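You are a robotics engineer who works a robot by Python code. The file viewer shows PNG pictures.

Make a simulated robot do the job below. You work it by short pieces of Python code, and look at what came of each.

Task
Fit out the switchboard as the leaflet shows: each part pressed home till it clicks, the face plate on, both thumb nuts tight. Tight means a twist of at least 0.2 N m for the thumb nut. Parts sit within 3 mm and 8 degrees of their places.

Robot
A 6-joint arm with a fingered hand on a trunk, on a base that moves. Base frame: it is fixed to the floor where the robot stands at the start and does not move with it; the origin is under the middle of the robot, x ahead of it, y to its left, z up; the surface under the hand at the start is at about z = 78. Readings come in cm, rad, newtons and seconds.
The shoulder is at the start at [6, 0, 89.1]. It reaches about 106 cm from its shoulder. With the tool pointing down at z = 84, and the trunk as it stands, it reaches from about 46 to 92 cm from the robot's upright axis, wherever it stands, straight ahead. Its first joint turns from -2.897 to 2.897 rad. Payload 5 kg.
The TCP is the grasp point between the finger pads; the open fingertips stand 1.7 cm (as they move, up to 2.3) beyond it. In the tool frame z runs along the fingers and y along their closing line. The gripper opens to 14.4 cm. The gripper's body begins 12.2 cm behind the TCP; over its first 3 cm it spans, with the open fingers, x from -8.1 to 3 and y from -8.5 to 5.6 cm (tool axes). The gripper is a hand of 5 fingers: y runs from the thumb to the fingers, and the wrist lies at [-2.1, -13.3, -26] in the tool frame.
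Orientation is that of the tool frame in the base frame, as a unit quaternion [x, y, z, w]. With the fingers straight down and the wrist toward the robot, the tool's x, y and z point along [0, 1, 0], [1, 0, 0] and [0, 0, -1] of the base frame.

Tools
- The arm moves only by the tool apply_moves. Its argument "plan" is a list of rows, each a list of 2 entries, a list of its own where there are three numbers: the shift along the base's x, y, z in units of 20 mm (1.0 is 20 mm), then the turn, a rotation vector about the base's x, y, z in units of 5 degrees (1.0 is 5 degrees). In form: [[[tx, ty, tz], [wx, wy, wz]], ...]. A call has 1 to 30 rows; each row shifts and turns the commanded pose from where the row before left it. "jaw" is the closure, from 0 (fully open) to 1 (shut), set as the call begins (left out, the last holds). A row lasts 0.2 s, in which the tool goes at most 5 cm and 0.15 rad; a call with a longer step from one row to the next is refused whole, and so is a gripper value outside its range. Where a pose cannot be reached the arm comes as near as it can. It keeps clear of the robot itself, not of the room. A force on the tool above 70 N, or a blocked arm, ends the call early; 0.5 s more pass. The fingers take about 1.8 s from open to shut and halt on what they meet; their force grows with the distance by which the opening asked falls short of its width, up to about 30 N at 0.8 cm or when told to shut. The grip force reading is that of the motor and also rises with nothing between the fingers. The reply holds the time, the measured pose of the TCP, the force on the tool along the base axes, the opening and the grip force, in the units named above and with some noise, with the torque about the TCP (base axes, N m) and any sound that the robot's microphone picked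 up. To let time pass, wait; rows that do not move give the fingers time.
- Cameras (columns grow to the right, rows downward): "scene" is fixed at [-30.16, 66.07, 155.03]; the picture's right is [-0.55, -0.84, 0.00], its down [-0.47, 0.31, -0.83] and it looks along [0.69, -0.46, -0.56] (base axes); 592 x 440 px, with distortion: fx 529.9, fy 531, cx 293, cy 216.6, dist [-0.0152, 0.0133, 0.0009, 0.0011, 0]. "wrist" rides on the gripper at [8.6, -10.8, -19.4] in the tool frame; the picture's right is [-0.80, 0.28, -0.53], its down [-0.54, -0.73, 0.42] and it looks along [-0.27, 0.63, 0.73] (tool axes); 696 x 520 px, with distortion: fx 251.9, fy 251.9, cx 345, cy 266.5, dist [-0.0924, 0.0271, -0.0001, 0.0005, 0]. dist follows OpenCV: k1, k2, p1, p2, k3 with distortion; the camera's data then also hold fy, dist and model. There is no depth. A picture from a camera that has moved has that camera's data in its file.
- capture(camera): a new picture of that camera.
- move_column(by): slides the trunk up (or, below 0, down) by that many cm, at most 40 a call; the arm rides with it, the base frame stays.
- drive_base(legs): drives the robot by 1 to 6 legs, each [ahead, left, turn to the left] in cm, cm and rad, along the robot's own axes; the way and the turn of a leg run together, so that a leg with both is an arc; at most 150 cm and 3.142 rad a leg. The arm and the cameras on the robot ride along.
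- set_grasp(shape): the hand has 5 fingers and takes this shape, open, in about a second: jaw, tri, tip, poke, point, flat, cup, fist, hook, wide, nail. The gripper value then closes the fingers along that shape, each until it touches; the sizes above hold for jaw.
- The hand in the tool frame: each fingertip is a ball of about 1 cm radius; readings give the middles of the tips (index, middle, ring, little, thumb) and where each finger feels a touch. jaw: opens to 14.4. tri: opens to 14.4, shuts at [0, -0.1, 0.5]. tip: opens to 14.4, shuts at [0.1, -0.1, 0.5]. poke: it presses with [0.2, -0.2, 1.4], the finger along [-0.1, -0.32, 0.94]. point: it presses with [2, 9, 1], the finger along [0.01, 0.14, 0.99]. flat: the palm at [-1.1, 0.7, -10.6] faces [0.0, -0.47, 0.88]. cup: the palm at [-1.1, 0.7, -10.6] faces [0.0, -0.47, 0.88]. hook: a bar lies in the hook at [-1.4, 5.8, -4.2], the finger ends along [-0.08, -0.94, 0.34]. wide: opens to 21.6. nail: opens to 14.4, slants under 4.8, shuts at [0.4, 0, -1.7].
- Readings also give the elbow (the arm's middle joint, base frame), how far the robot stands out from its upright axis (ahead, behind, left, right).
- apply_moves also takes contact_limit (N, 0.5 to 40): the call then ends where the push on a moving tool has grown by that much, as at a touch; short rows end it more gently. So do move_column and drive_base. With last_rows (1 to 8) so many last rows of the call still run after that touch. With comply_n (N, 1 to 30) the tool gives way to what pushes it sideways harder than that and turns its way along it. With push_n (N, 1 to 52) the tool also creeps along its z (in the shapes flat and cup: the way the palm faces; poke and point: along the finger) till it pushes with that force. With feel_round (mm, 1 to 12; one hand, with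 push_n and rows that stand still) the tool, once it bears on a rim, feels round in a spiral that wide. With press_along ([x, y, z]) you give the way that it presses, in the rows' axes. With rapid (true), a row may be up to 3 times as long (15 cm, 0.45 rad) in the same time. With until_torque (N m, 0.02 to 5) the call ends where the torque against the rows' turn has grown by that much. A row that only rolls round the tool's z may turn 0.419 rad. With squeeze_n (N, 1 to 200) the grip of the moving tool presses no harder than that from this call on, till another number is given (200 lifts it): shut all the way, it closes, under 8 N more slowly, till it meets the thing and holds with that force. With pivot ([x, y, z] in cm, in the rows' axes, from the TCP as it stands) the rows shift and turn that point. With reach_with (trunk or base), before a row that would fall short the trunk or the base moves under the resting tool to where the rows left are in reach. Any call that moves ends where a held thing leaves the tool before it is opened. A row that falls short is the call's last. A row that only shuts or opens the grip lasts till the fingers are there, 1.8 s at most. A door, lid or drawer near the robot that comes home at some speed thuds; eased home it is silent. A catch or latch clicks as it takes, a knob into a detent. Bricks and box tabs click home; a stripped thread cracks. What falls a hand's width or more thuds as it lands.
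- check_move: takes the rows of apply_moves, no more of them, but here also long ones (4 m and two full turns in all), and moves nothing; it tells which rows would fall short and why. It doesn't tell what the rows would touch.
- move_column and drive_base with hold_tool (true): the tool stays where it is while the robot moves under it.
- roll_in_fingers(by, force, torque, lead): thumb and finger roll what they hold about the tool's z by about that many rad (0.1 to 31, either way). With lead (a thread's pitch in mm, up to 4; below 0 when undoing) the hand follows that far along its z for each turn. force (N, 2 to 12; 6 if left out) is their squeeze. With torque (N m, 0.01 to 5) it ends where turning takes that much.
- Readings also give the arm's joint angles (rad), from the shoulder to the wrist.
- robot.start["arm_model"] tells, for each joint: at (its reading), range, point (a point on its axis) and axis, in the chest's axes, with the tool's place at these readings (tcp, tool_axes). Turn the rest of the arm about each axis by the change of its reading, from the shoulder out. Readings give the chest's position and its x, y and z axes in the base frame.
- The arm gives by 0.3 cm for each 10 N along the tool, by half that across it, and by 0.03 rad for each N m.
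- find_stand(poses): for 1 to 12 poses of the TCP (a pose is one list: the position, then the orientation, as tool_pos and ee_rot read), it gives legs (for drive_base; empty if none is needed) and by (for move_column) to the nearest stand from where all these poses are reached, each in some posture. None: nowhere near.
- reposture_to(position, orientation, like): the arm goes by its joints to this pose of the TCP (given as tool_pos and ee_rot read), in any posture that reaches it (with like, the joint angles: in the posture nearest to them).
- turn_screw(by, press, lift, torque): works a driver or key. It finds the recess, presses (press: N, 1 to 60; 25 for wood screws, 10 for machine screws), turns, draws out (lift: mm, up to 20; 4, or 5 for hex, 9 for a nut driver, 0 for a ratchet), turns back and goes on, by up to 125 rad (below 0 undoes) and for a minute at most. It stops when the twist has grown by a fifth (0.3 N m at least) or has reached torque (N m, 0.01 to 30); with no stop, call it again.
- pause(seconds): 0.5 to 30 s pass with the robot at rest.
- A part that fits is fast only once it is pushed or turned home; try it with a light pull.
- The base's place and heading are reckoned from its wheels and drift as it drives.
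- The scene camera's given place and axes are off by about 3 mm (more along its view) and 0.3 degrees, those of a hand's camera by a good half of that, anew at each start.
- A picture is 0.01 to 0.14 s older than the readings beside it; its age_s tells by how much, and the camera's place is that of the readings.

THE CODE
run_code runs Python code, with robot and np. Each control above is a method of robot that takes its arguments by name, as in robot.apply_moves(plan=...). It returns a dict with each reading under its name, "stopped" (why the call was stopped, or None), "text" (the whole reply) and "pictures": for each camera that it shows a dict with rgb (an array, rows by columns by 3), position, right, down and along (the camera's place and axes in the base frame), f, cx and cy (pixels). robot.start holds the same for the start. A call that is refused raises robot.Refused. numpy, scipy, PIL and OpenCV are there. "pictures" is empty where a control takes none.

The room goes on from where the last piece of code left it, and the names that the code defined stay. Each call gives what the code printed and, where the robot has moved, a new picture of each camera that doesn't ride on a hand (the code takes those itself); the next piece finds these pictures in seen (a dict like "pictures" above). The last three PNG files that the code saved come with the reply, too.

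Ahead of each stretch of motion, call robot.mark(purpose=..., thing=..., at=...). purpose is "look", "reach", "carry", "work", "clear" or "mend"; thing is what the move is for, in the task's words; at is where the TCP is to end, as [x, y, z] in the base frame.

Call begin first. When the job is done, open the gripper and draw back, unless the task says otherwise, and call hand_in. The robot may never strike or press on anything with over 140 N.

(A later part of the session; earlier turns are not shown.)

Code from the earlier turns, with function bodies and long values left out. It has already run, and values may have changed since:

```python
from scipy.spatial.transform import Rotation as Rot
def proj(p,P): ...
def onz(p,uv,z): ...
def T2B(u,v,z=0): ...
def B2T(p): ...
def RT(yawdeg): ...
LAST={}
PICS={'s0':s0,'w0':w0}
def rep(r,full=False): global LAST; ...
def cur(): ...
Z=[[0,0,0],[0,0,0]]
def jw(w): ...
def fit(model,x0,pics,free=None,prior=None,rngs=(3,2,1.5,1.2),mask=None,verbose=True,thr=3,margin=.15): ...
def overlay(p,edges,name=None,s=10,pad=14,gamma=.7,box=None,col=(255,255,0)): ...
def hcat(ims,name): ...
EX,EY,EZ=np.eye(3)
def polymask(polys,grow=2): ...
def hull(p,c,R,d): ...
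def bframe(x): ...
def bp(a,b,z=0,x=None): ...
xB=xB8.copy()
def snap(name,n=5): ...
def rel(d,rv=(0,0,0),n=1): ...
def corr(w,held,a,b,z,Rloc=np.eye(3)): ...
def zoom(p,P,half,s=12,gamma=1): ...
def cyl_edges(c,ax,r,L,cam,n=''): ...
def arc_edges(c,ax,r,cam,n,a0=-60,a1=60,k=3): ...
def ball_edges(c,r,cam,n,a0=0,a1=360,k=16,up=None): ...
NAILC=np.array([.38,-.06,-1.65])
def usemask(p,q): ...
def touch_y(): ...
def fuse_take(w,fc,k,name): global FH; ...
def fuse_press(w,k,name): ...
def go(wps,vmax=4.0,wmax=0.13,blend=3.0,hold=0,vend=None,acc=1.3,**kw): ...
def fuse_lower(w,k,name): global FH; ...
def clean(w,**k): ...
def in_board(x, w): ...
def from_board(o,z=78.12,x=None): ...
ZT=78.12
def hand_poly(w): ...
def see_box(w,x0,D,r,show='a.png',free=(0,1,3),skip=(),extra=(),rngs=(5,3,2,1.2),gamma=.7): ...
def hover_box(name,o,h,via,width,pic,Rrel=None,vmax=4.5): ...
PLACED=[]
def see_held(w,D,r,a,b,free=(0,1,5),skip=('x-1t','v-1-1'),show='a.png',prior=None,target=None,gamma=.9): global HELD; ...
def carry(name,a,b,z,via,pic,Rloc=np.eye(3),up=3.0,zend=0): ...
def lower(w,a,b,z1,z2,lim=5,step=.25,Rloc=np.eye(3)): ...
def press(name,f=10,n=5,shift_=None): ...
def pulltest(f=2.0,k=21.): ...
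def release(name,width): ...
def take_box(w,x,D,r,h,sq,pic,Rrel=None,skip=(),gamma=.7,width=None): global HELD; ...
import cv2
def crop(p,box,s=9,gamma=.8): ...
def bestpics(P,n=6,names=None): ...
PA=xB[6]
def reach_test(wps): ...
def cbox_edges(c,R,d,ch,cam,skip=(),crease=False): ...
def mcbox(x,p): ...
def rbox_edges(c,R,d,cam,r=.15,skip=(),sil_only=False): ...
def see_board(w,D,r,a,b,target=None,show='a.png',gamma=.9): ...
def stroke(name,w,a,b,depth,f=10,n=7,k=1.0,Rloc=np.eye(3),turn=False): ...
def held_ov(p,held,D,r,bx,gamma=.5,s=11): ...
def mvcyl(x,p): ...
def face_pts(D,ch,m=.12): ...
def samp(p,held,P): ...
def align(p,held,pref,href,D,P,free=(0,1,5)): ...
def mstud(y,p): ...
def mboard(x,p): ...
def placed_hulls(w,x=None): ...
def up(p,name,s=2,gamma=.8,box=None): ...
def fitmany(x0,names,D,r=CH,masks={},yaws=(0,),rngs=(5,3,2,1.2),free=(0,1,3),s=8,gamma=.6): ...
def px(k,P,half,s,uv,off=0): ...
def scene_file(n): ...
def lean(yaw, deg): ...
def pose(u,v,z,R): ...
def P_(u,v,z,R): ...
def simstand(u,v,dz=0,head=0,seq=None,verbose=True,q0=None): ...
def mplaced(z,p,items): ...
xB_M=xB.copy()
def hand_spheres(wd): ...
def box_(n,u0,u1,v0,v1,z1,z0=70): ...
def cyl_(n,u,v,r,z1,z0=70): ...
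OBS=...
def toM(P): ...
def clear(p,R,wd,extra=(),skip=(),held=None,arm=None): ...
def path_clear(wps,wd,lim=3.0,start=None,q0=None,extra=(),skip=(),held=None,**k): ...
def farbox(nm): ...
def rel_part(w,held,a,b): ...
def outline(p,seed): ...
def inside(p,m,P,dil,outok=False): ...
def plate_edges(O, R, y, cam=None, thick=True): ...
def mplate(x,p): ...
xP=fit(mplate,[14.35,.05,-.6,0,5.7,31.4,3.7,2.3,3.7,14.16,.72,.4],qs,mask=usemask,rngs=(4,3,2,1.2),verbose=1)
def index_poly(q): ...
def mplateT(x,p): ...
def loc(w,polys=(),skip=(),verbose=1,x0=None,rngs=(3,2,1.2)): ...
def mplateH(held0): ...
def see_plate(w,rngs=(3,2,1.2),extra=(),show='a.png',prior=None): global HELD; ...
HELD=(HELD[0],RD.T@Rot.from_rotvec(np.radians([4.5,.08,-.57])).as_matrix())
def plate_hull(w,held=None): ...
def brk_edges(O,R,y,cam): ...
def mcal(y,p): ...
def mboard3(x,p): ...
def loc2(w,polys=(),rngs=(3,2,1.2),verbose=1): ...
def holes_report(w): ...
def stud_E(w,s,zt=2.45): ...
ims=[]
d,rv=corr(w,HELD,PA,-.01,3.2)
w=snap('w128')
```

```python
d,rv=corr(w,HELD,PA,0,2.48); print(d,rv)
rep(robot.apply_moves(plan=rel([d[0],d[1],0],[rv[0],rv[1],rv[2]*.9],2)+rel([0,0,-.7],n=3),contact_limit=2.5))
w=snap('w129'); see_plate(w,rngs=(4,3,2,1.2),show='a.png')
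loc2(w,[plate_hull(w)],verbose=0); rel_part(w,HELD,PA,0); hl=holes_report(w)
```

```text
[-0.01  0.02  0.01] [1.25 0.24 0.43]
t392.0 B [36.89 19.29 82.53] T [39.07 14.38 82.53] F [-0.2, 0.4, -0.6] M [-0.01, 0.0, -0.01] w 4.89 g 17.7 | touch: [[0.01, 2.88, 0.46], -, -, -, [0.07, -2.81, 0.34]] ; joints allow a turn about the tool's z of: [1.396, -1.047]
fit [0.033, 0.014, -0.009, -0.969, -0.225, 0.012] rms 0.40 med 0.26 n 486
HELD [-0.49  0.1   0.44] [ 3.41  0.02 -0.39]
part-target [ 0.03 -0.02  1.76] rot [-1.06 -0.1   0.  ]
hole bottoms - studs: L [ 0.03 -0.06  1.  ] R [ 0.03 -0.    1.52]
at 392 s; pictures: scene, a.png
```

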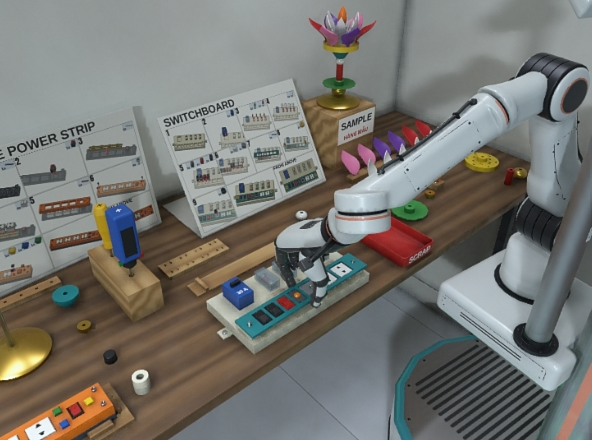

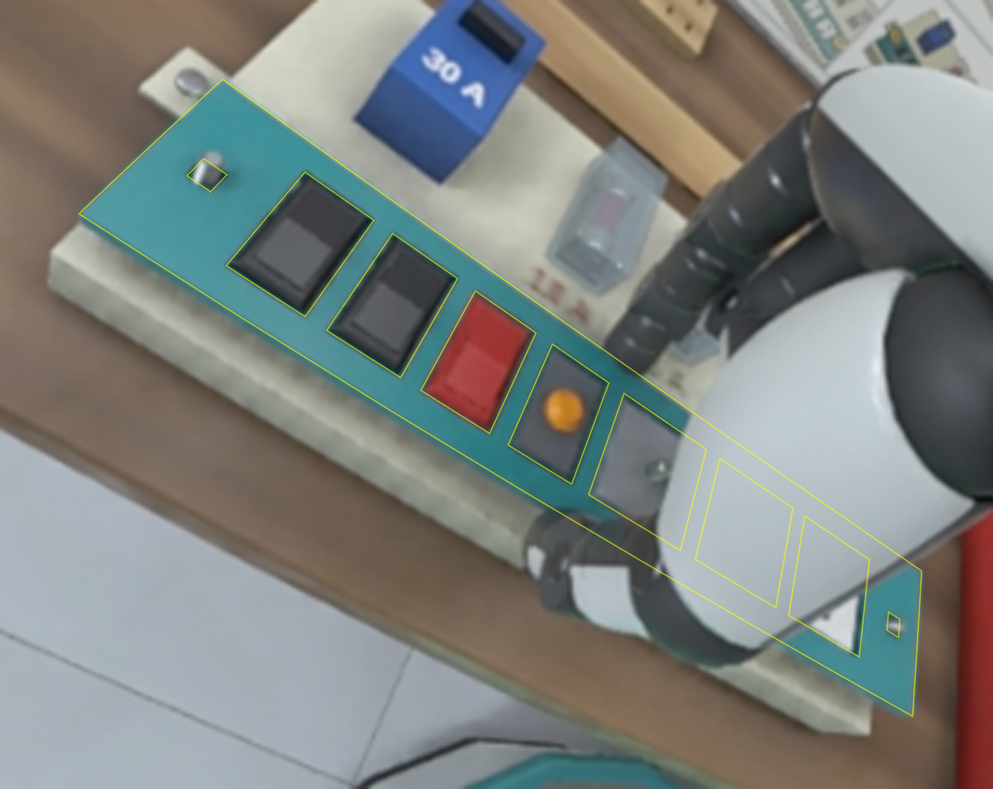

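```python
rep(robot.apply_moves(plan=rel([0,0,-.42],[.6,0,0],n=3),contact_limit=2.5))
release('face plate',5.85)
w=snap('w130')
loc2(w,[plate_hull(w)],verbose=0)
def mplateB(x,p):
    O,R=bframe(p['xB']); return plate_edges(O+R@x[:3],R@Rot.from_rotvec(np.radians(x[3:6])).as_matrix(),xP[4:])
def plate_on_board(w,show='a.png',extra=()):
    q=clean(w); O,R=bframe(w['xB'])
    q['mask']=polymask(hand_poly(w)+[index_poly(w)]+[hull(w,O+R@[a,b,1.3],R,[D[0]-.1,D[1]-.1,.55]) for a,b,D in PLACED[4:]]+[hull(w,O+R@[PA,s*14.11,1.3],R,[.5,.5,1.2]) for s in(1,-1)]+list(extra),2)
    xx=fit(mplateB,[PA,0,1.32,0,0,0],[q],free=(0,1,2,3,5),mask=usemask,rngs=(3,2,1.2),verbose=1,prior={0:(PA,.05),1:(0,.05)})
    if show: overlay(w,mplateB(xx,q),show,s=3,pad=25,gamma=.8)
    return xx
xx=plate_on_board(w)
```

```text
t392.9 B [36.9  19.3  82.31] T [39.08 14.39 82.31] F [-0.1, 0.0, -0.3] M [0.03, 0.01, -0.02] w 4.89 g 17.8 | touch: [[-0.01, 2.81, 0.63], -, -, -, [-0.04, -2.78, 0.37]] ; joints allow a turn about the tool's z of: [1.396, -1.047]
t394.6 B [36.91 19.3  82.33] T [39.09 14.39 82.33] F [0.0, -0.2, 0.2] M [0.0, -0.01, 0.0] w 5.88 g 0.1 | mean force: [-0.18, 0.09, -0.13] ; joints allow a turn about the tool's z of: [1.396, -1.047]
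fit [-4.519, -0.015, 1.31, -0.593, 0.0, -0.73] rms 0.31 med 0.13 n 150
at 395 s; pictures: scene, a.png
```

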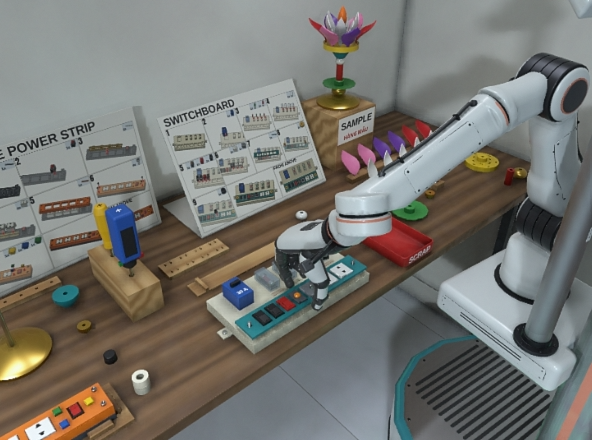

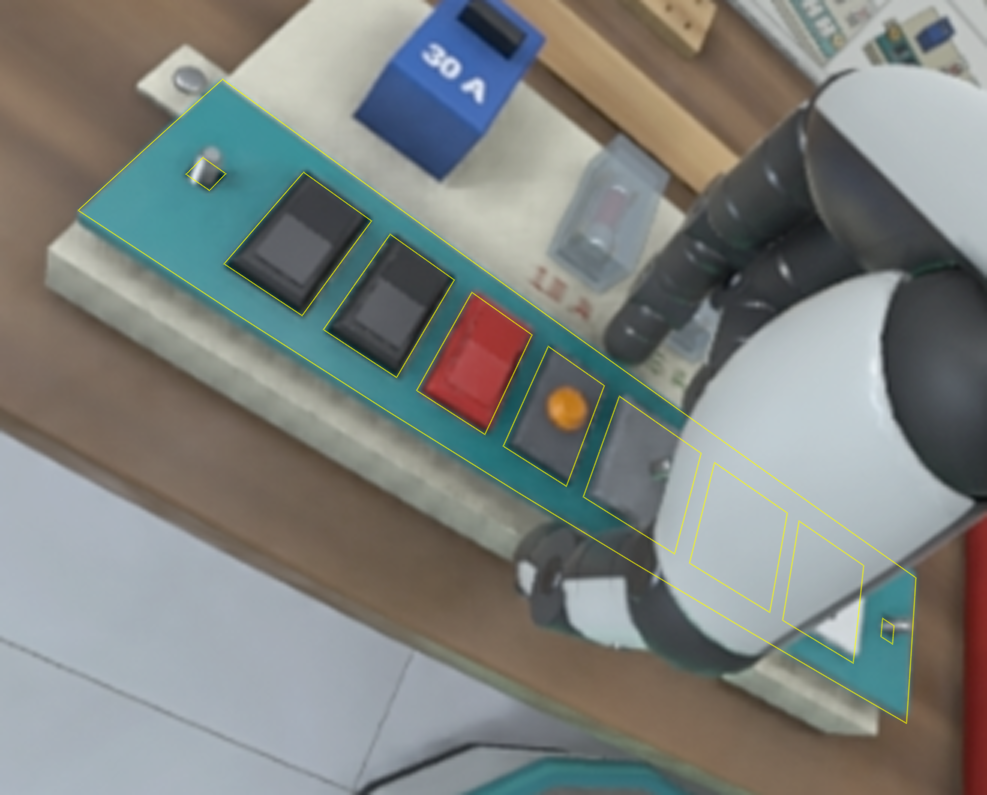

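```python
for nm,P in dict(nutR=T2B(48.3,-40.5,79),nutL=T2B(62,52,79),knob=T2B(51.4,51,79)).items(): print(nm,bestpics(P,n=8))
hcat([zoom(PICS[k],T2B(48.3,-40.5,78.8),(30,30),9,.7)[0] for k in('w70','w71','w75')],'a.png')
hcat([zoom(PICS[k],T2B(62,52,78.8),(26,26),9,.7)[0] for k in [b[1] for b in bestpics(T2B(62,52,79),n=4)]],'b.png')
hcat([zoom(PICS[k],T2B(51.4,51,78.8),(26,26),9,.5)[0] for k in [b[1] for b in bestpics(T2B(51.4,51,79),n=4)]],'c.png')
```

```text
nutR [(25.8, 'w75', [252.0, 227.0]), (27.9, 'w74', [245.0, 237.0]), (48.9, 'w1', [134.0, 395.0]), (48.9, 'w2', [134.0, 395.0]), (52.8, 'w97', [451.0, 463.0]), (62.6, 'w6', [454.0, 494.0]), (79.6, 'w13', [568.0, 476.0]), (79.7, 'w12', [566.0, 475.0])]
nutL [(27.1, 'w44', [53.0, 229.0]), (29.2, 'w66', [411.0, 418.0]), (31.2, 'w65', [392.0, 420.0]), (38.1, 'w18', [169.0, 95.0]), (38.1, 'w20', [168.0, 93.0]), (38.2, 'w17', [169.0, 92.0]), (38.4, 'w12', [170.0, 98.0]), (38.4, 'w13', [169.0, 99.0])]
knob [(23.1, 'w66', [318.0, 389.0]), (25.5, 'w65', [304.0, 394.0]), (31.0, 'w18', [89.0, 132.0]), (31.0, 'w20', [89.0, 130.0]), (31.1, 'w17', [90.0, 128.0]), (31.2, 'w12', [91.0, 134.0]), (31.3, 'w13', [91.0, 135.0]), (31.4, 'w11', [91.0, 133.0])]
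at 395 s; pictures: a.png, b.png, c.png
```

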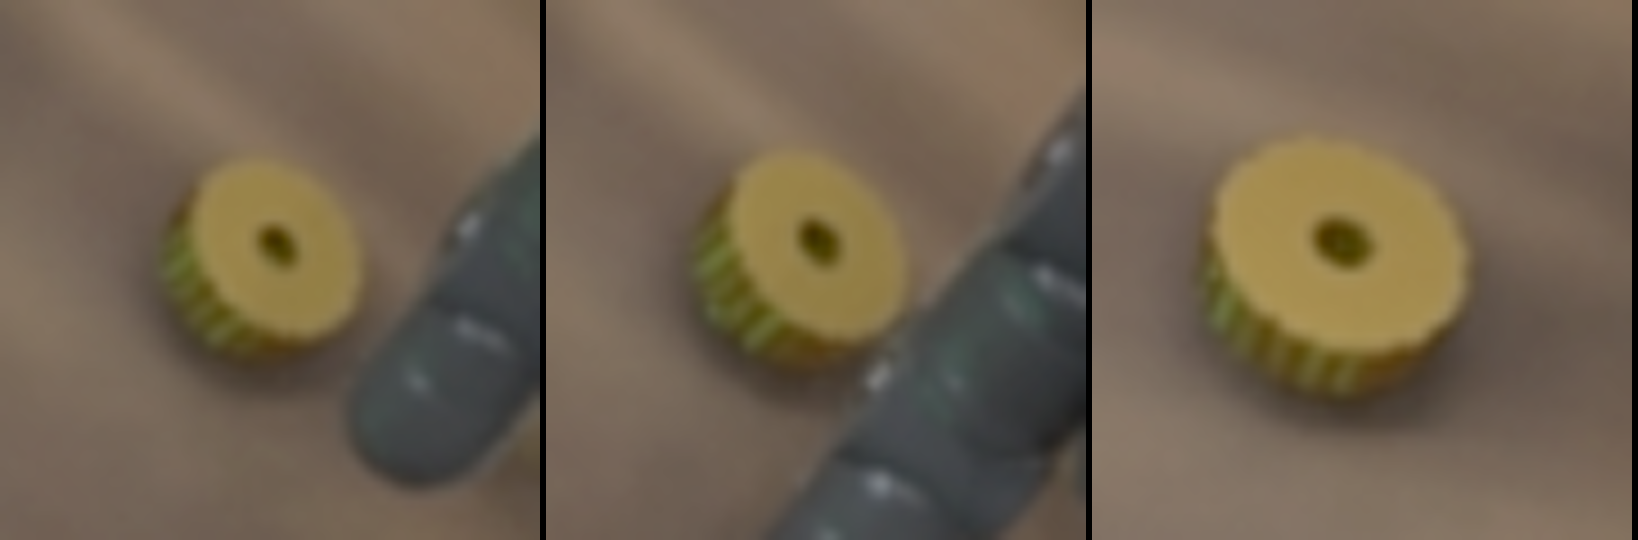

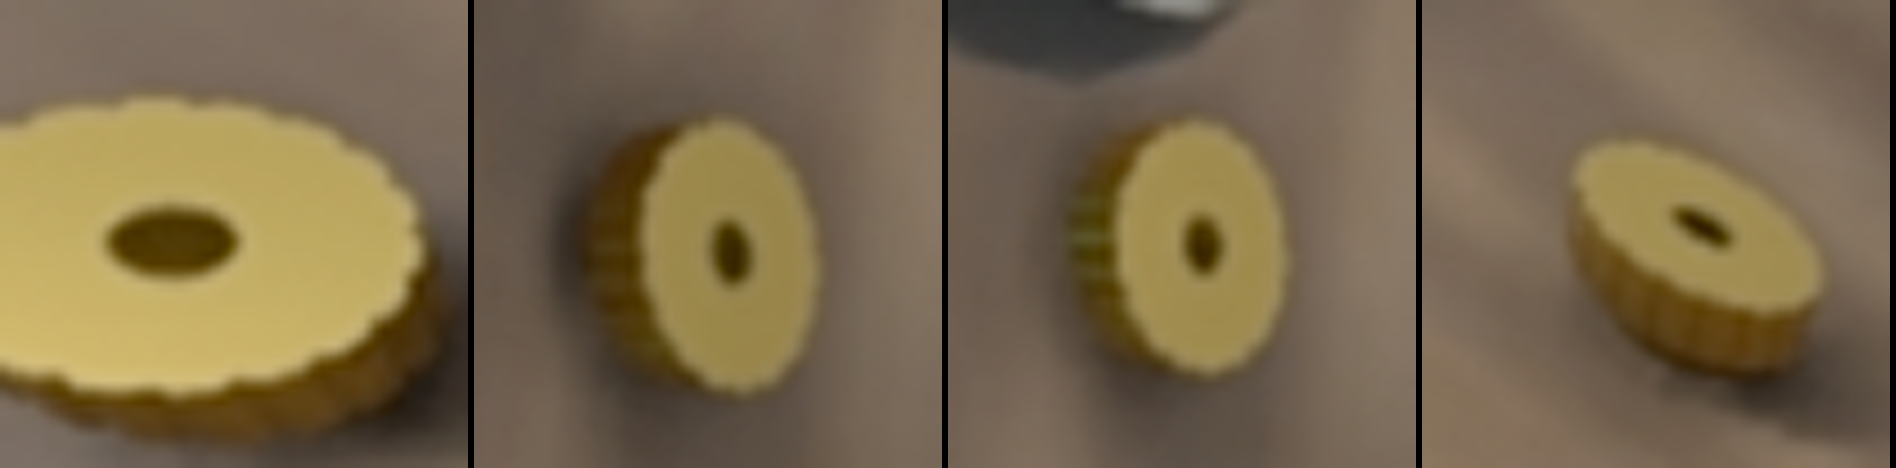

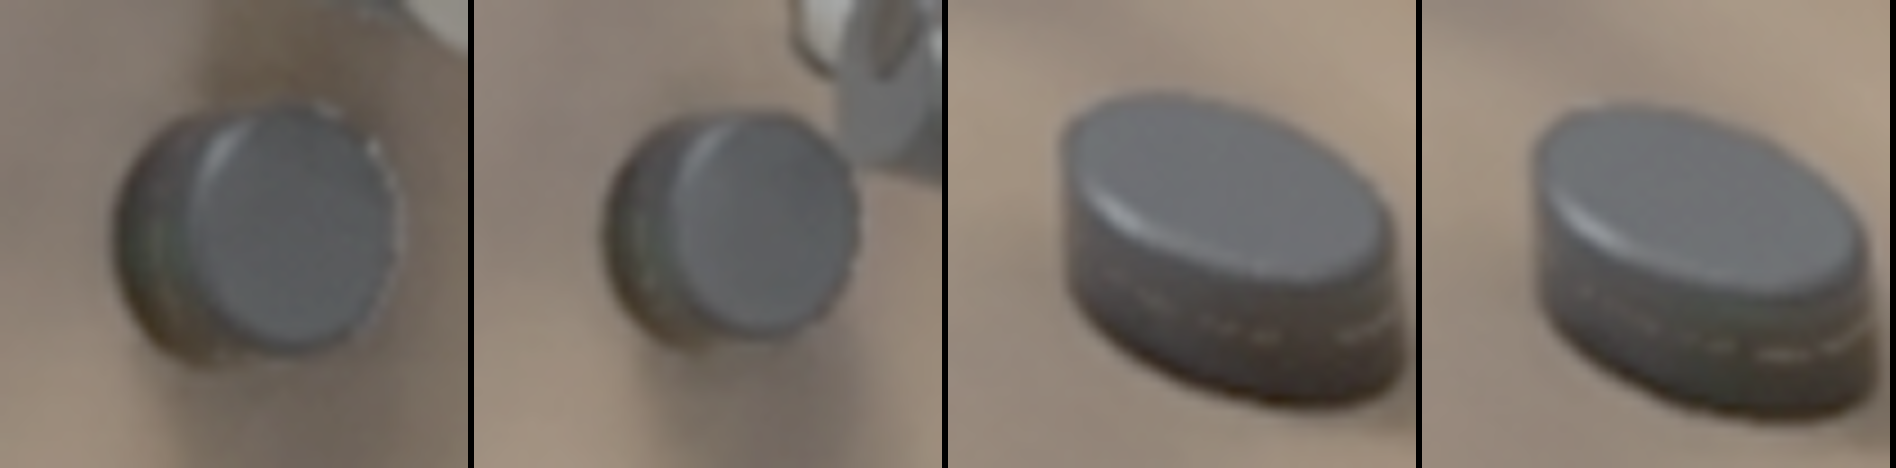

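```python
def disc_edges(c,ax,r,H,cam,rh=None,rt=None,n='',near_top=True):
    """c: middle of the underside"""
    t=c+ax*H; rt=r if rt is None else rt
    E=arc_edges(t,ax,rt,cam,n+'tf',95,265,10)+arc_edges(c,ax,r,cam,n+'b',-75,75,9)
    if near_top: E+=arc_edges(t,ax,rt,cam,n+'tn',-85,85,10)
    if rh: E+=arc_edges(t,ax,rh,cam,n+'h',0,360,6)
    return E
def mdisc(x,p):
    o=np.zeros(2) if 'k' not in p else x[6+2*p['k']:8+2*p['k']]
    return disc_edges(T2B(x[0]+o[0],x[1]+o[1],x[2]),EZ,x[3],x[4],p['position'],rh=x[5] if x[5]>0 else None,near_top=x[5]>0)
def fitdisc(x0,names,free,s=7,gamma=.7,rngs=(5,3,2,1.2)):
    qs=[]
    for i,k in enumerate(names):
        q=clean(PICS[k]); q['mask']=polymask(hand_poly(q)+[index_poly(q)],1)
        if i: q['k']=i-1
        qs.append(q)
    n=2*(len(names)-1); xx=fit(mdisc,np.r_[x0,np.zeros(n)],qs,free=list(free)+list(range(6,6+n)),mask=usemask,rngs=rngs,verbose=1,margin=0.02,prior={i:(0,.15) for i in range(6,6+n)})
    return xx,[overlay(q,mdisc(xx,q),s=s,pad=6,gamma=gamma) for q in qs]
def cen(k,P,half,s,uv,z,off=0): return B2T(onz(PICS[k],px(k,P,half,s,uv,off),z)[0])
print(cen('w75',T2B(48.3,-40.5,78.8),(30,30),9,(1343,243),79.2,1092),cen('w66',T2B(62,52,78.8),(26,26),9,(732,252),79.2,474),cen('w66',T2B(51.4,51,78.8),(26,26),9,(295,230),79.7))
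c1=cen('w75',T2B(48.3,-40.5,78.8),(30,30),9,(1343,243),79.2,1092); c2=cen('w66',T2B(62,52,78.8),(26,26),9,(732,252),79.2,474); c3=cen('w66',T2B(51.4,51,78.8),(26,26),9,(295,230),79.7)
xnR,i1=fitdisc([c1[0],c1[1],ZT,1.3,1.1,.3],['w75','w74','w70'],(0,1,3,4,5))
xnL,i2=fitdisc([c2[0],c2[1],ZT,1.3,1.1,.3],['w66','w65','w44'],(0,1,3,4,5))
xkn,i3=fitdisc([c3[0],c3[1],ZT,1.1,1.5,0],['w66','w65','w18','w57'],(0,1,3,4),gamma=.5)
hcat(i1+i2,'a.png'); hcat(i3,'b.png')
```

```text
[ 48.31 -40.14  79.2 ] [61.92 51.85 79.2 ] [51.43 51.08 79.7 ]
fit [49.103, -40.274, 78.12, 1.382, 0.009, 0.333, -0.203, 0.018, 0.244, -0.126] rms 0.13 med 0.08 n 230
fit [62.098, 51.892, 78.12, 1.336, 0.889, 0.343, -0.064, 0.079, -0.377, 0.274] rms 0.27 med 0.18 n 333
fit [51.382, 51.06, 78.12, 1.102, 1.555, 0.0, 0.013, 0.096, 0.135, -0.406, 0.0, 0.0] rms 0.27 med 0.17 n 150
at 395 s; pictures: a.png, b.png
```

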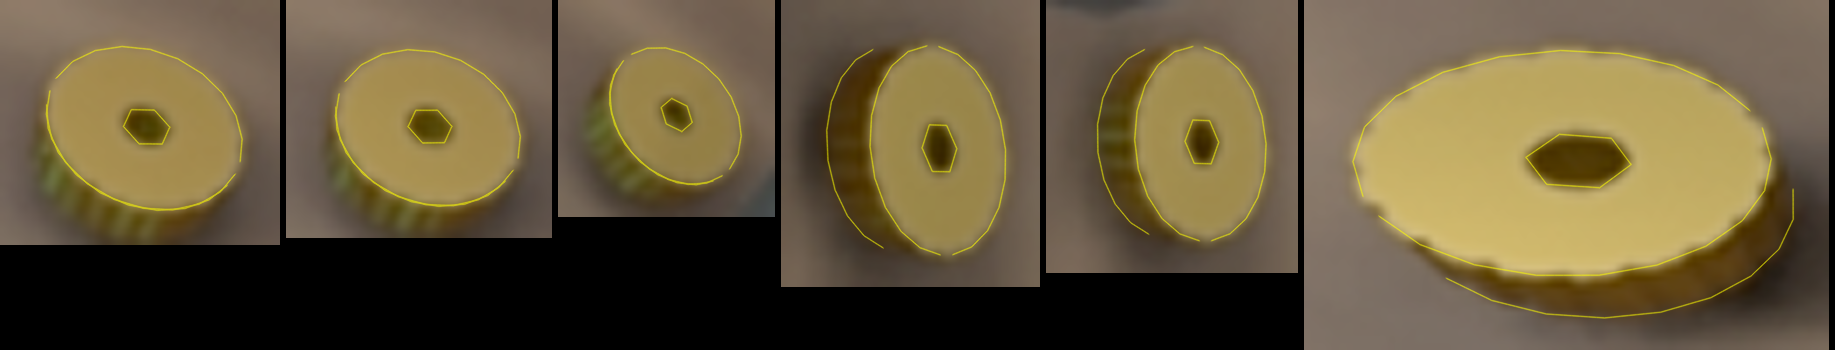

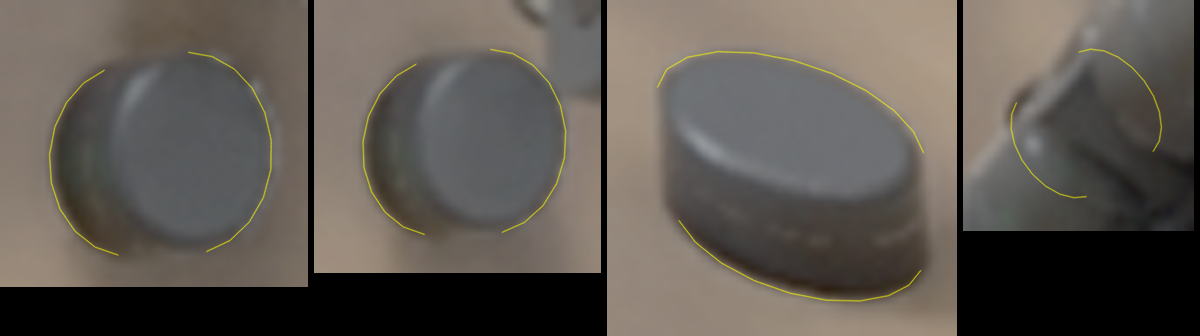

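```python
for k in PICS:
    p=PICS[k]
    if 'tips' in p and p['tips'][0][2]<.2: print(k,B2T(p['tool'][0]).round(1),p['tips'].tolist())
print(NAILC)
ks=[k for k in PICS if 'tips' in PICS[k] and PICS[k]['tips'][0][2]<.2]
ims=[crop(PICS[k],(290,220,450,400),4,.7) for k in ks[:3]]+[crop(PICS['w99'],(290,220,450,400),4,.7)]
hcat(ims,'a.png')
```

```text
w22 [66.9 26.1 81.6] [[0.45, 2.07, -1.55], [-1.34, -0.51, -6.68], [-3.55, -1.02, -7.8], [-5.14, -1.23, -8.81], [0.31, -2.2, -1.76]]
w23 [66.8 25.7 78.9] [[0.39, 1.85, -1.59], [-1.2, -0.57, -6.69], [-3.55, -1.02, -7.8], [-5.14, -1.23, -8.81], [0.31, -1.96, -1.78]]
[ 0.38 -0.06 -1.65]
at 395 s; pictures: a.png
```

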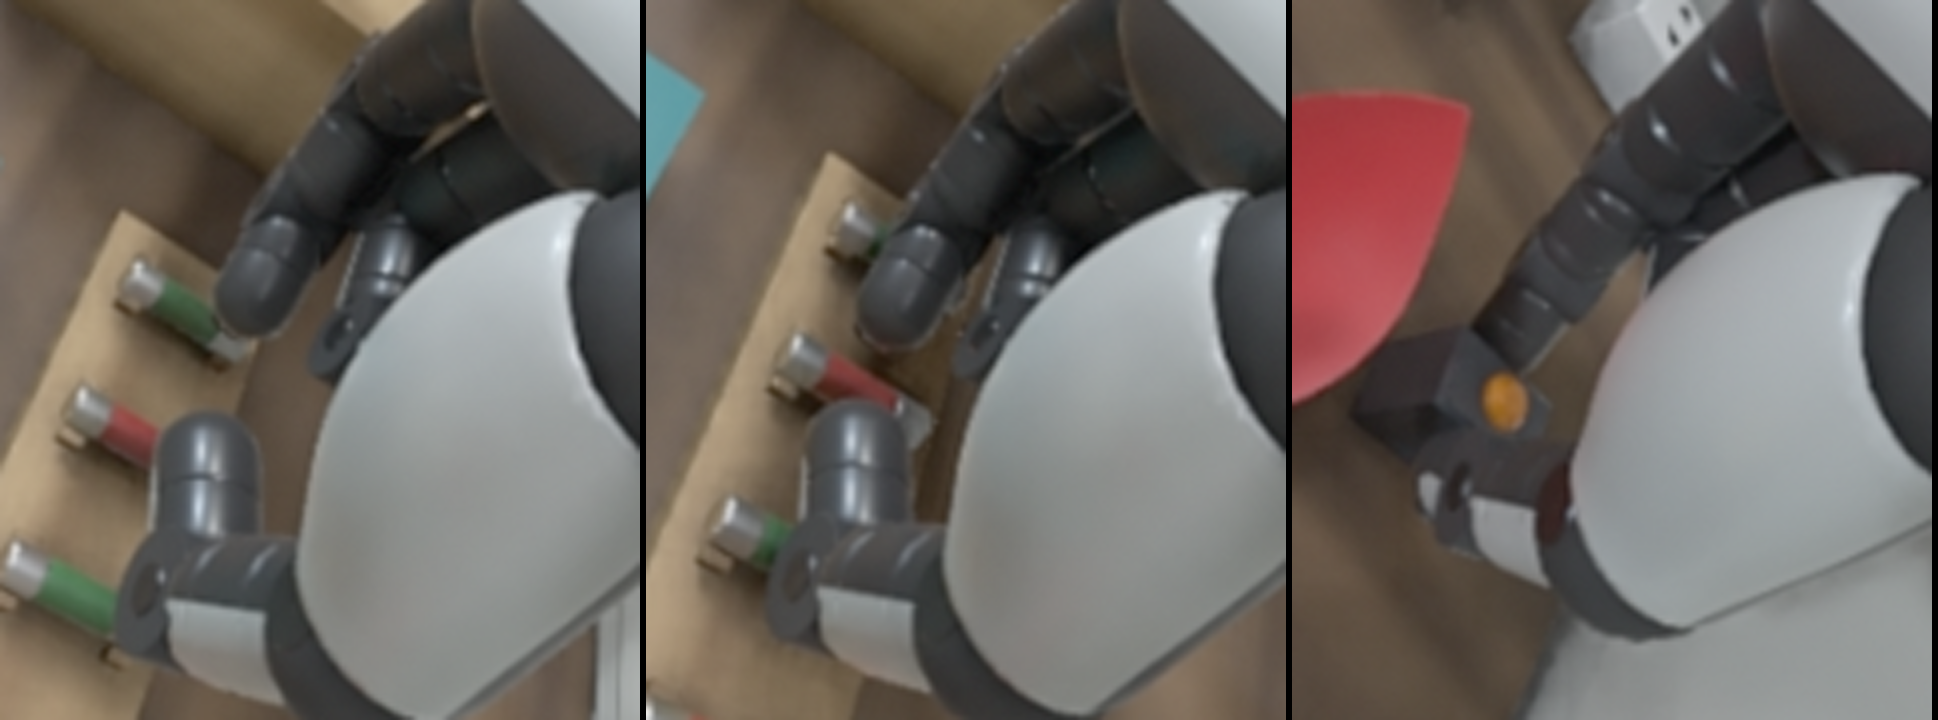

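```python
_hs=hand_spheres; SHAPE='nail'
def hand_spheres(wd):
    S=_hs(wd)
    if SHAPE=='nail':
        t=wd/2+1.1
        S[:4]=[(.4,t,-1.4,1.0),(.5,t+1.7,-2.6,1.1),(.8,t+3.2,-4.5,1.15),(1.2,t+2.5,-7,1.25)]
        S[5:8]=[(.3,-t,-1.5,1.05),(.2,-t-2.1,-2.9,1.3),(0,-t-2.2,-5,1.4)]
    return S
NUT=[1.33,.95]
xnR,i1=fitdisc([48.4,-40.15,ZT,1.33,.95,.33],['w75','w74','w70'],(0,1),rngs=(3,2,1.2))
def fromM(u,v,z):
    O,R=bframe(xB); O2,R2=bframe(xB_M); return O+R@R2.T@(T2B(u,v,z)-O2)
nR=fromM(xnR[0],xnR[1],ZT); print(B2T(nR))
q=clean(PICS['w97']); q['mask']=polymask(hand_poly(q),1); print(fit(mdisc,np.r_[B2T(nR),1.33,.95,.33],[q],free=(0,1),mask=usemask,rngs=(3,2,1.2),verbose=0,margin=.02))
OBS=[o for o in OBS if o[0] not in('bud','green')]+[cyl_('bud',50.8,-46.4,1.6,85),box_('budblock',48.6,53,-48.6,-44.2,79.8),cyl_('green',47,-30,4.6,79.3),cyl_('greenhub',47,-30,1.6,80.6),box_('modules',36.7,40.4,2.3,26.8,82.3)]
NC=np.array([.38,.05,0])
p,R=cur()
for yaw in(-110,-120,-130):
    Rn=RT(yaw); pn=nR+[0,0,.4]-Rn@NC
    pre=(p+T2B(3,-3,8),RT(-5))
    WP=[pre,(T2B(53,-14,90.5),RT(-55)),(pn+[0,0,9],Rn),(pn-[0,0,.8],Rn)]
    qe=path_clear(WP,3.7,lim=3.5,vmax=4.5,wmax=.145,blend=3); print(qe, reach_test(WP))
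```

```text
fit [48.418, -40.16, 78.12, 1.33, 0.95, 0.33, -0.138, 0.009, 0.15, 0.0] rms 0.27 med 0.18 n 222
[ 48.82 -40.86  78.16]
[ 48.44 -40.97  78.16   1.33   0.95   0.33]
20 rows; min q2 -0.17 min|q6| 1.39 ik 0.0; {'table': (0.0, 0, 20), 'budblock': (0.6, 1, 20), 'bud': (0.7, 3, 20), 'green': (0.7, 6, 20), 'modules': (1.6, 5, 1), 'covers': (2.5, 0, 1), 'greenhub': (3.2, 6, 20)}
[-0.39 -0.05  0.    2.25 -1.02  1.66  1.91] every row is in reach
21 rows; min q2 -0.11 min|q6| 1.39 ik 0.0; {'table': (0.0, 0, 21), 'budblock': (1.2, 0, 21), 'green': (1.3, 6, 21), 'modules': (1.6, 5, 1), 'bud': (1.7, 3, 21), 'covers': (2.5, 0, 1)}
[-0.36  0.01  0.    2.19 -0.99  1.74  1.98] every row is in reach
22 rows; min q2 -0.07 min|q6| 1.39 ik 0.0; {'table': (0.0, 0, 22), 'modules': (1.6, 5, 1), 'budblock': (1.7, 0, 22), 'green': (2.0, 6, 22), 'bud': (2.4, 4, 22), 'covers': (2.5, 0, 1)}
[-0.33  0.05  0.    2.13 -0.95  1.81  2.05] every row is in reach
at 395 s; pictures: scene
```

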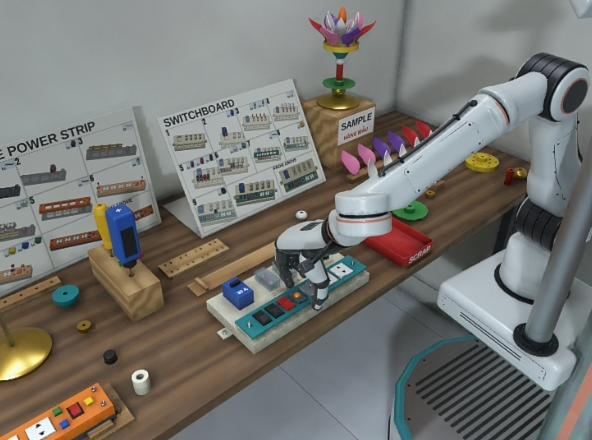

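```python
nR=T2B(48.6,-40.9,ZT); Rn=RT(-130); pn=nR+[0,0,.4]-Rn@NC
robot.mark(purpose='reach',thing='thumb nut',at=pn.tolist())
p,R=cur()
go([(p+[0,0,4],R),(T2B(45,6,90.5),RT(-15))],vmax=4,wmax=.14,blend=2.5)
rep(robot.set_grasp(shape='nail'))
go([(T2B(53,-14,90.5),RT(-62)),(pn+[0,0,9],Rn),(pn+[0,0,1.8],Rn)],vmax=4.5,wmax=.145,blend=3,jaw=jw(3.7),vend=1.0)
w=snap('w131'); print(w['tips'])
def nail_polys(w):
    P,R=w['tool']; t=w['tips']; out=[hand_poly(w)[0]]
    def hl(L): return cv2.convexHull(np.vstack([proj(w,[e[1] for e in ball_edges(P+R@np.array(c),r,w['position'],'b',k=12,up=-w['down'])]) for c,r in L]).astype(np.float32))[:,0]
    out.append(hl([(t[4]+[0,.3,.3],1.0),(t[4]+[0,-2.1,-1.4],1.35),([0,-5.6,-6.5],1.9)])); out.append(hl([(t[0]+[0,-.3,.3],1.0),(t[0]+[0,1.7,-1.2],1.2),([.8,6,-4.5],1.5)]))
    return out
def see_disc(w,x0,free=(0,1),show='a.png',rngs=(5,3,2,1.2),gamma=.7,polys=None):
    q=clean(w); q['mask']=polymask(nail_polys(w) if polys is None else polys,1)
    x=fit(mdisc,x0,[q],free=free,mask=usemask,rngs=rngs,verbose=1,margin=.02); p,R=w['tool']; print('in tool',R.T@(T2B(*x[:3])-p))
    if show: overlay(w,mdisc(x,q),show,s=9,pad=36,gamma=gamma)
    return x
x=see_disc(w,np.r_[B2T(nR),1.33,.95,.33])
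```

```text
t396.3 B [44.02 11.84 90.4 ] T [45.18  6.07 90.4 ] F [-0.2, 0.0, -0.2] M [-0.02, 0.0, 0.01] w 5.88 g 0.0 | joints allow a turn about the tool's z of: [1.396, -3.142]
t397.2 B [43.97 11.86 90.42] T [45.13  6.1  90.42] F [0.0, 0.5, -0.1] M [0.02, 0.0, -0.01] w 13.18 g 0.0 | 
t401.5 B [ 53.02 -34.09  80.1 ] T [ 48.19 -40.63  80.1 ] F [0.1, 0.7, -0.7] M [0.01, 0.01, -0.01] w 3.78 g 0.0 | joints allow a turn about the tool's z of: [1.745, -1.222]
[[ 0.32  2.88 -1.57]
 [-1.11 -0.44 -6.75]
 [-3.49 -1.03 -7.91]
 [-5.2  -1.16 -8.7 ]
 [ 0.19 -2.99 -1.75]]
fit [48.545, -40.911, 78.12, 1.33, 0.95, 0.33] rms 0.58 med 0.46 n 35
in tool [0.6  0.06 2.19]
at 402 s; pictures: scene, a.png
```

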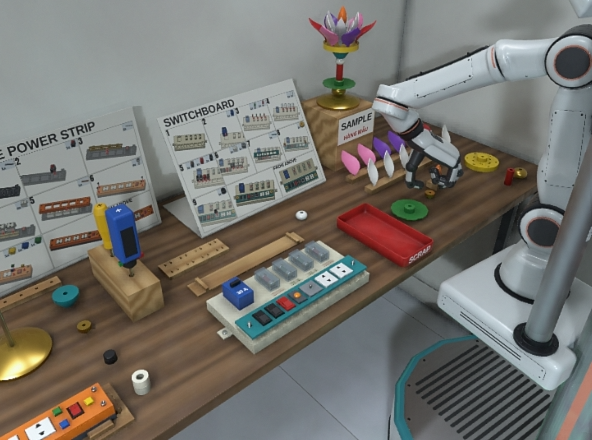

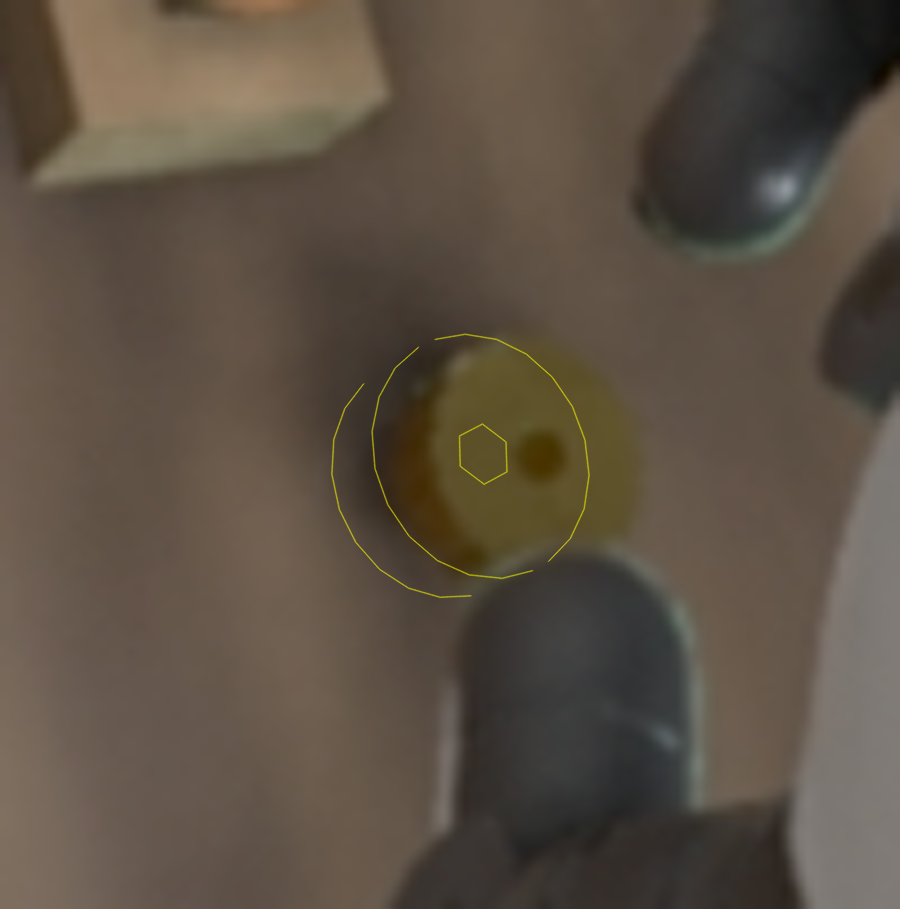

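```python
uv=proj(w,T2B(x[0],x[1],ZT+.95))[0]+[57/9,1/9]; c=B2T(onz(w,uv,ZT+.95)[0]); print(c)
x=see_disc(w,np.r_[c[:2],ZT,1.33,.95,.33],rngs=(2,1.5,1.2))
x2=see_disc(w,x,free=(0,1,2),rngs=(2,1.5,1.2),show=None); print(B2T(w['tool'][0]),B2T(w['read'][0]))
```

```text
[ 47.84 -40.76  79.07]
fit [47.847, -40.767, 78.12, 1.33, 0.95, 0.33] rms 0.40 med 0.20 n 72
in tool [-0.03  0.4   2.19]
fit [47.638, -40.821, 77.801, 1.33, 0.95, 0.33] rms 0.40 med 0.22 n 71
in tool [-0.15  0.58  2.51]
[ 48.15 -40.48  80.31] [ 48.19 -40.63  80.1 ]
at 402 s; pictures: a.png
```

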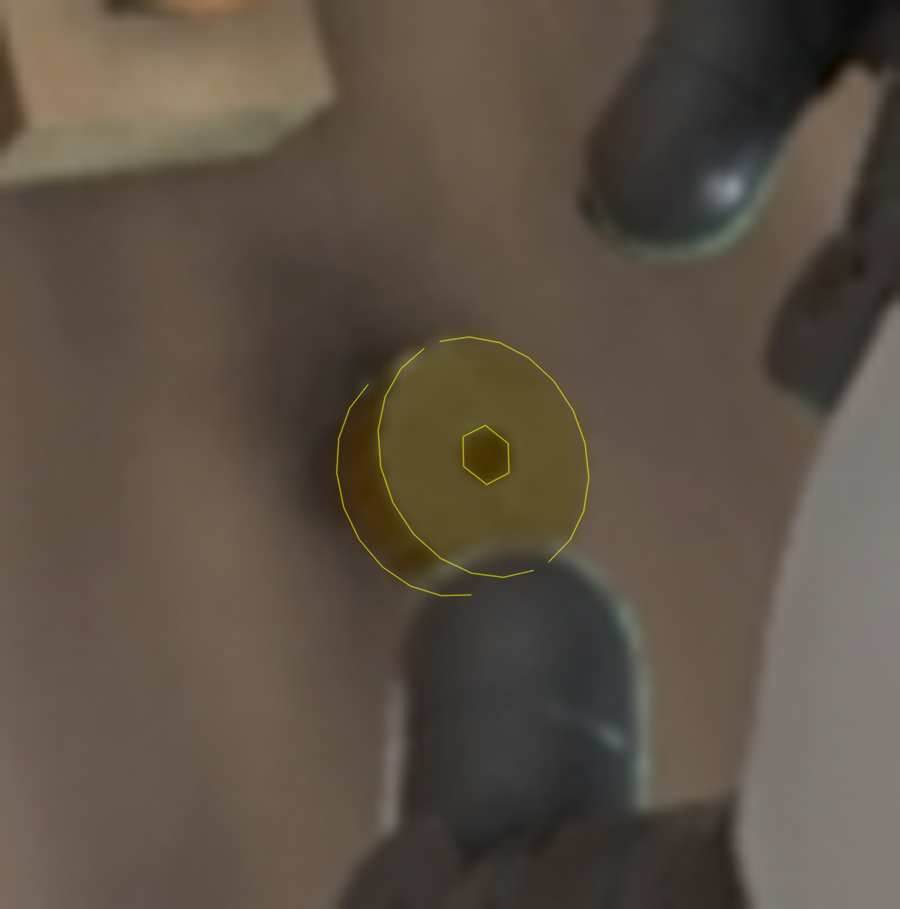

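```python
p,R=w['tool']; d=R@(np.array([.01,.34,2.08])-[.3,.05,.45]); print(d)
rep(robot.apply_moves(plan=rel(d*[1,1,.3],n=1)+rel(d*[0,0,.7],n=2),contact_limit=2.5))
w=snap('w132')
x=see_disc(w,x,rngs=(3,2,1.2)); print(w['tips'])
```

```text
[-0.41 -0.09 -1.63]
t402.7 B [ 52.58 -34.21  78.65] T [ 47.74 -40.7   78.65] F [1.0, -1.0, -0.1] M [0.0, 0.01, -0.01] w 3.78 g 0.1 | joints allow a turn about the tool's z of: [1.571, -1.222]
fit [48.068, -40.907, 78.12, 1.33, 0.95, 0.33] rms 0.44 med 0.30 n 70
in tool [0.3  0.03 0.44]
[[ 0.32  2.88 -1.57]
 [-1.11 -0.44 -6.75]
 [-3.49 -1.03 -7.91]
 [-5.2  -1.16 -8.7 ]
 [ 0.19 -2.99 -1.75]]
at 403 s; pictures: scene, a.png
```

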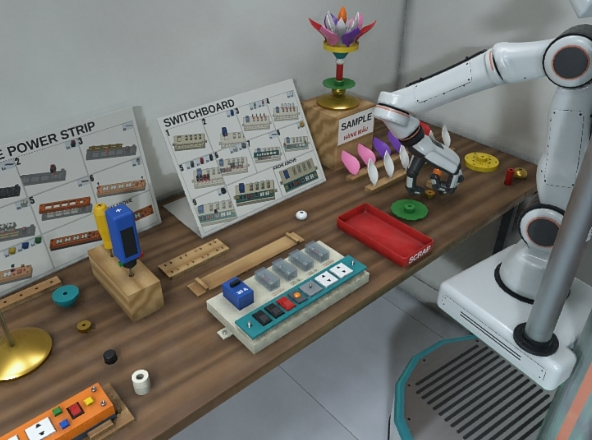

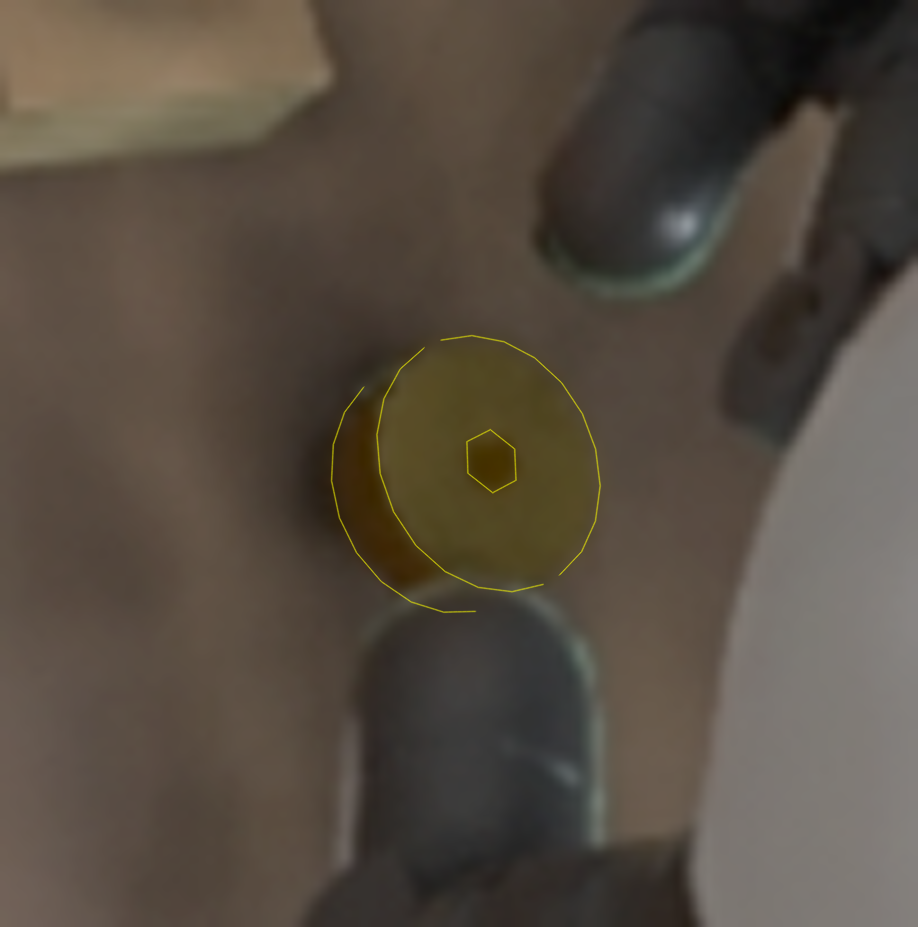

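```python
rep(robot.apply_moves(plan=[Z]*5,push_n=3))
w0_=snap('w133',3); x=see_disc(w0_,x,rngs=(3,2,1.2),show='b.png')
if LAST['wrist_force'][2]>1.5:
    rep(robot.apply_moves(plan=[Z]*4,jaw=1.0,squeeze_n=6,push_n=3))
    w=snap('w134'); x=see_disc(w,x,rngs=(3,2,1.2)); print(w['tips'])
```

```text
t403.9 B [ 52.57 -34.24  78.27] T [ 47.72 -40.73  78.27] F [0.7, 0.6, 0.5] M [-0.03, 0.0, -0.02] w 3.78 g 0.1 | mean force: [0.17, -0.07, 0.03] ; joints allow a turn about the tool's z of: [1.571, -1.222]
fit [48.022, -40.794, 78.12, 1.33, 0.95, 0.33] rms 0.40 med 0.20 n 78
in tool [ 0.31 -0.02 -0.04]
at 404 s; pictures: scene, b.png
```

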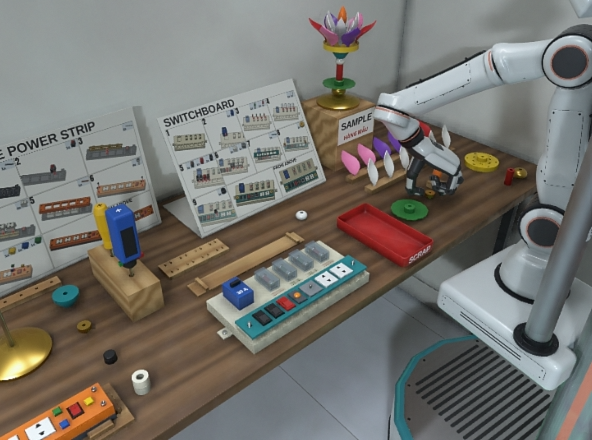

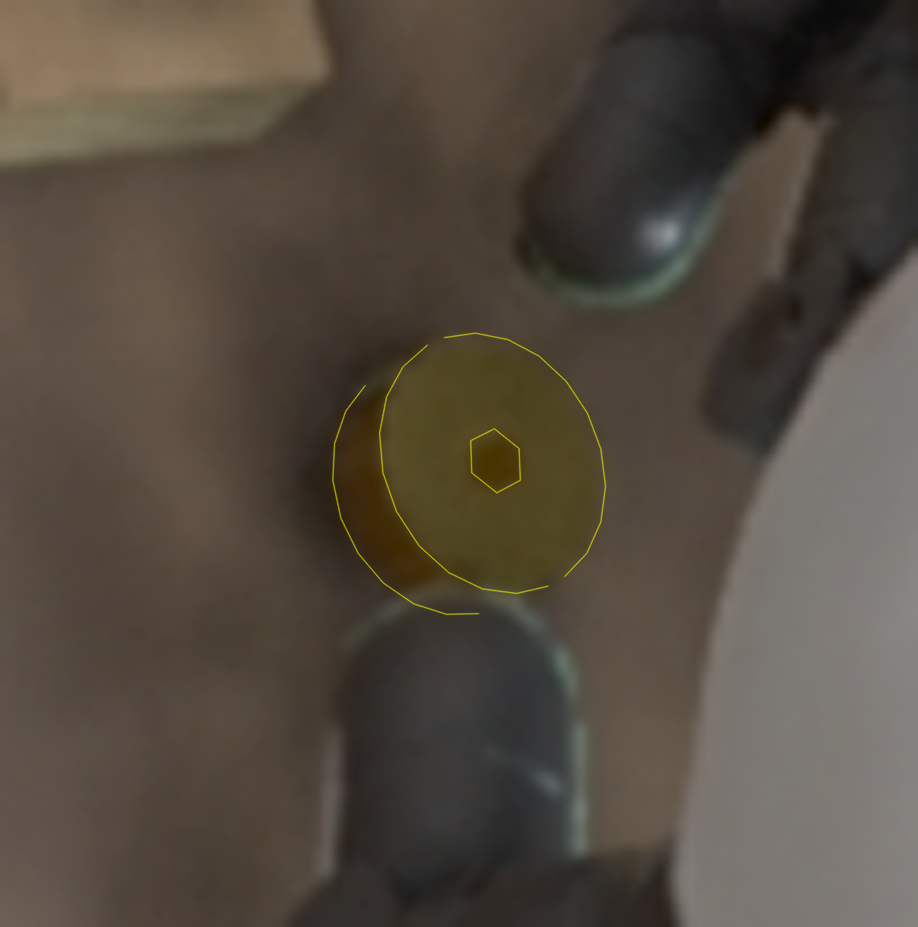

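```python
rep(robot.apply_moves(plan=[Z]*8,push_n=3))
if LAST['wrist_force'][2]>1.5:
    rep(robot.apply_moves(plan=[Z]*4,jaw=1.0,squeeze_n=6,push_n=3))
w=snap('w134'); x=see_disc(w,x,rngs=(3,2,1.2)); print(w['tips'])
```

```text
t405.7 B [ 52.64 -34.28  77.48] T [ 47.79 -40.77  77.48] F [0.1, -0.2, 0.6] M [-0.04, 0.0, 0.01] w 3.78 g 0.0 | mean force: [-0.03, 0.06, -0.13] ; touch: [[0.82, 2.3, -0.51], -, -, -, -] ; joints allow a turn about the tool's z of: [1.571, -1.047]
fit [47.969, -40.928, 78.12, 1.33, 0.95, 0.33] rms 0.35 med 0.21 n 64
in tool [ 0.18  0.04 -0.62]
[[ 0.32  2.88 -1.57]
 [-1.11 -0.44 -6.75]
 [-3.49 -1.03 -7.91]
 [-5.2  -1.16 -8.7 ]
 [ 0.19 -2.99 -1.75]]
at 406 s; pictures: scene, a.png
```

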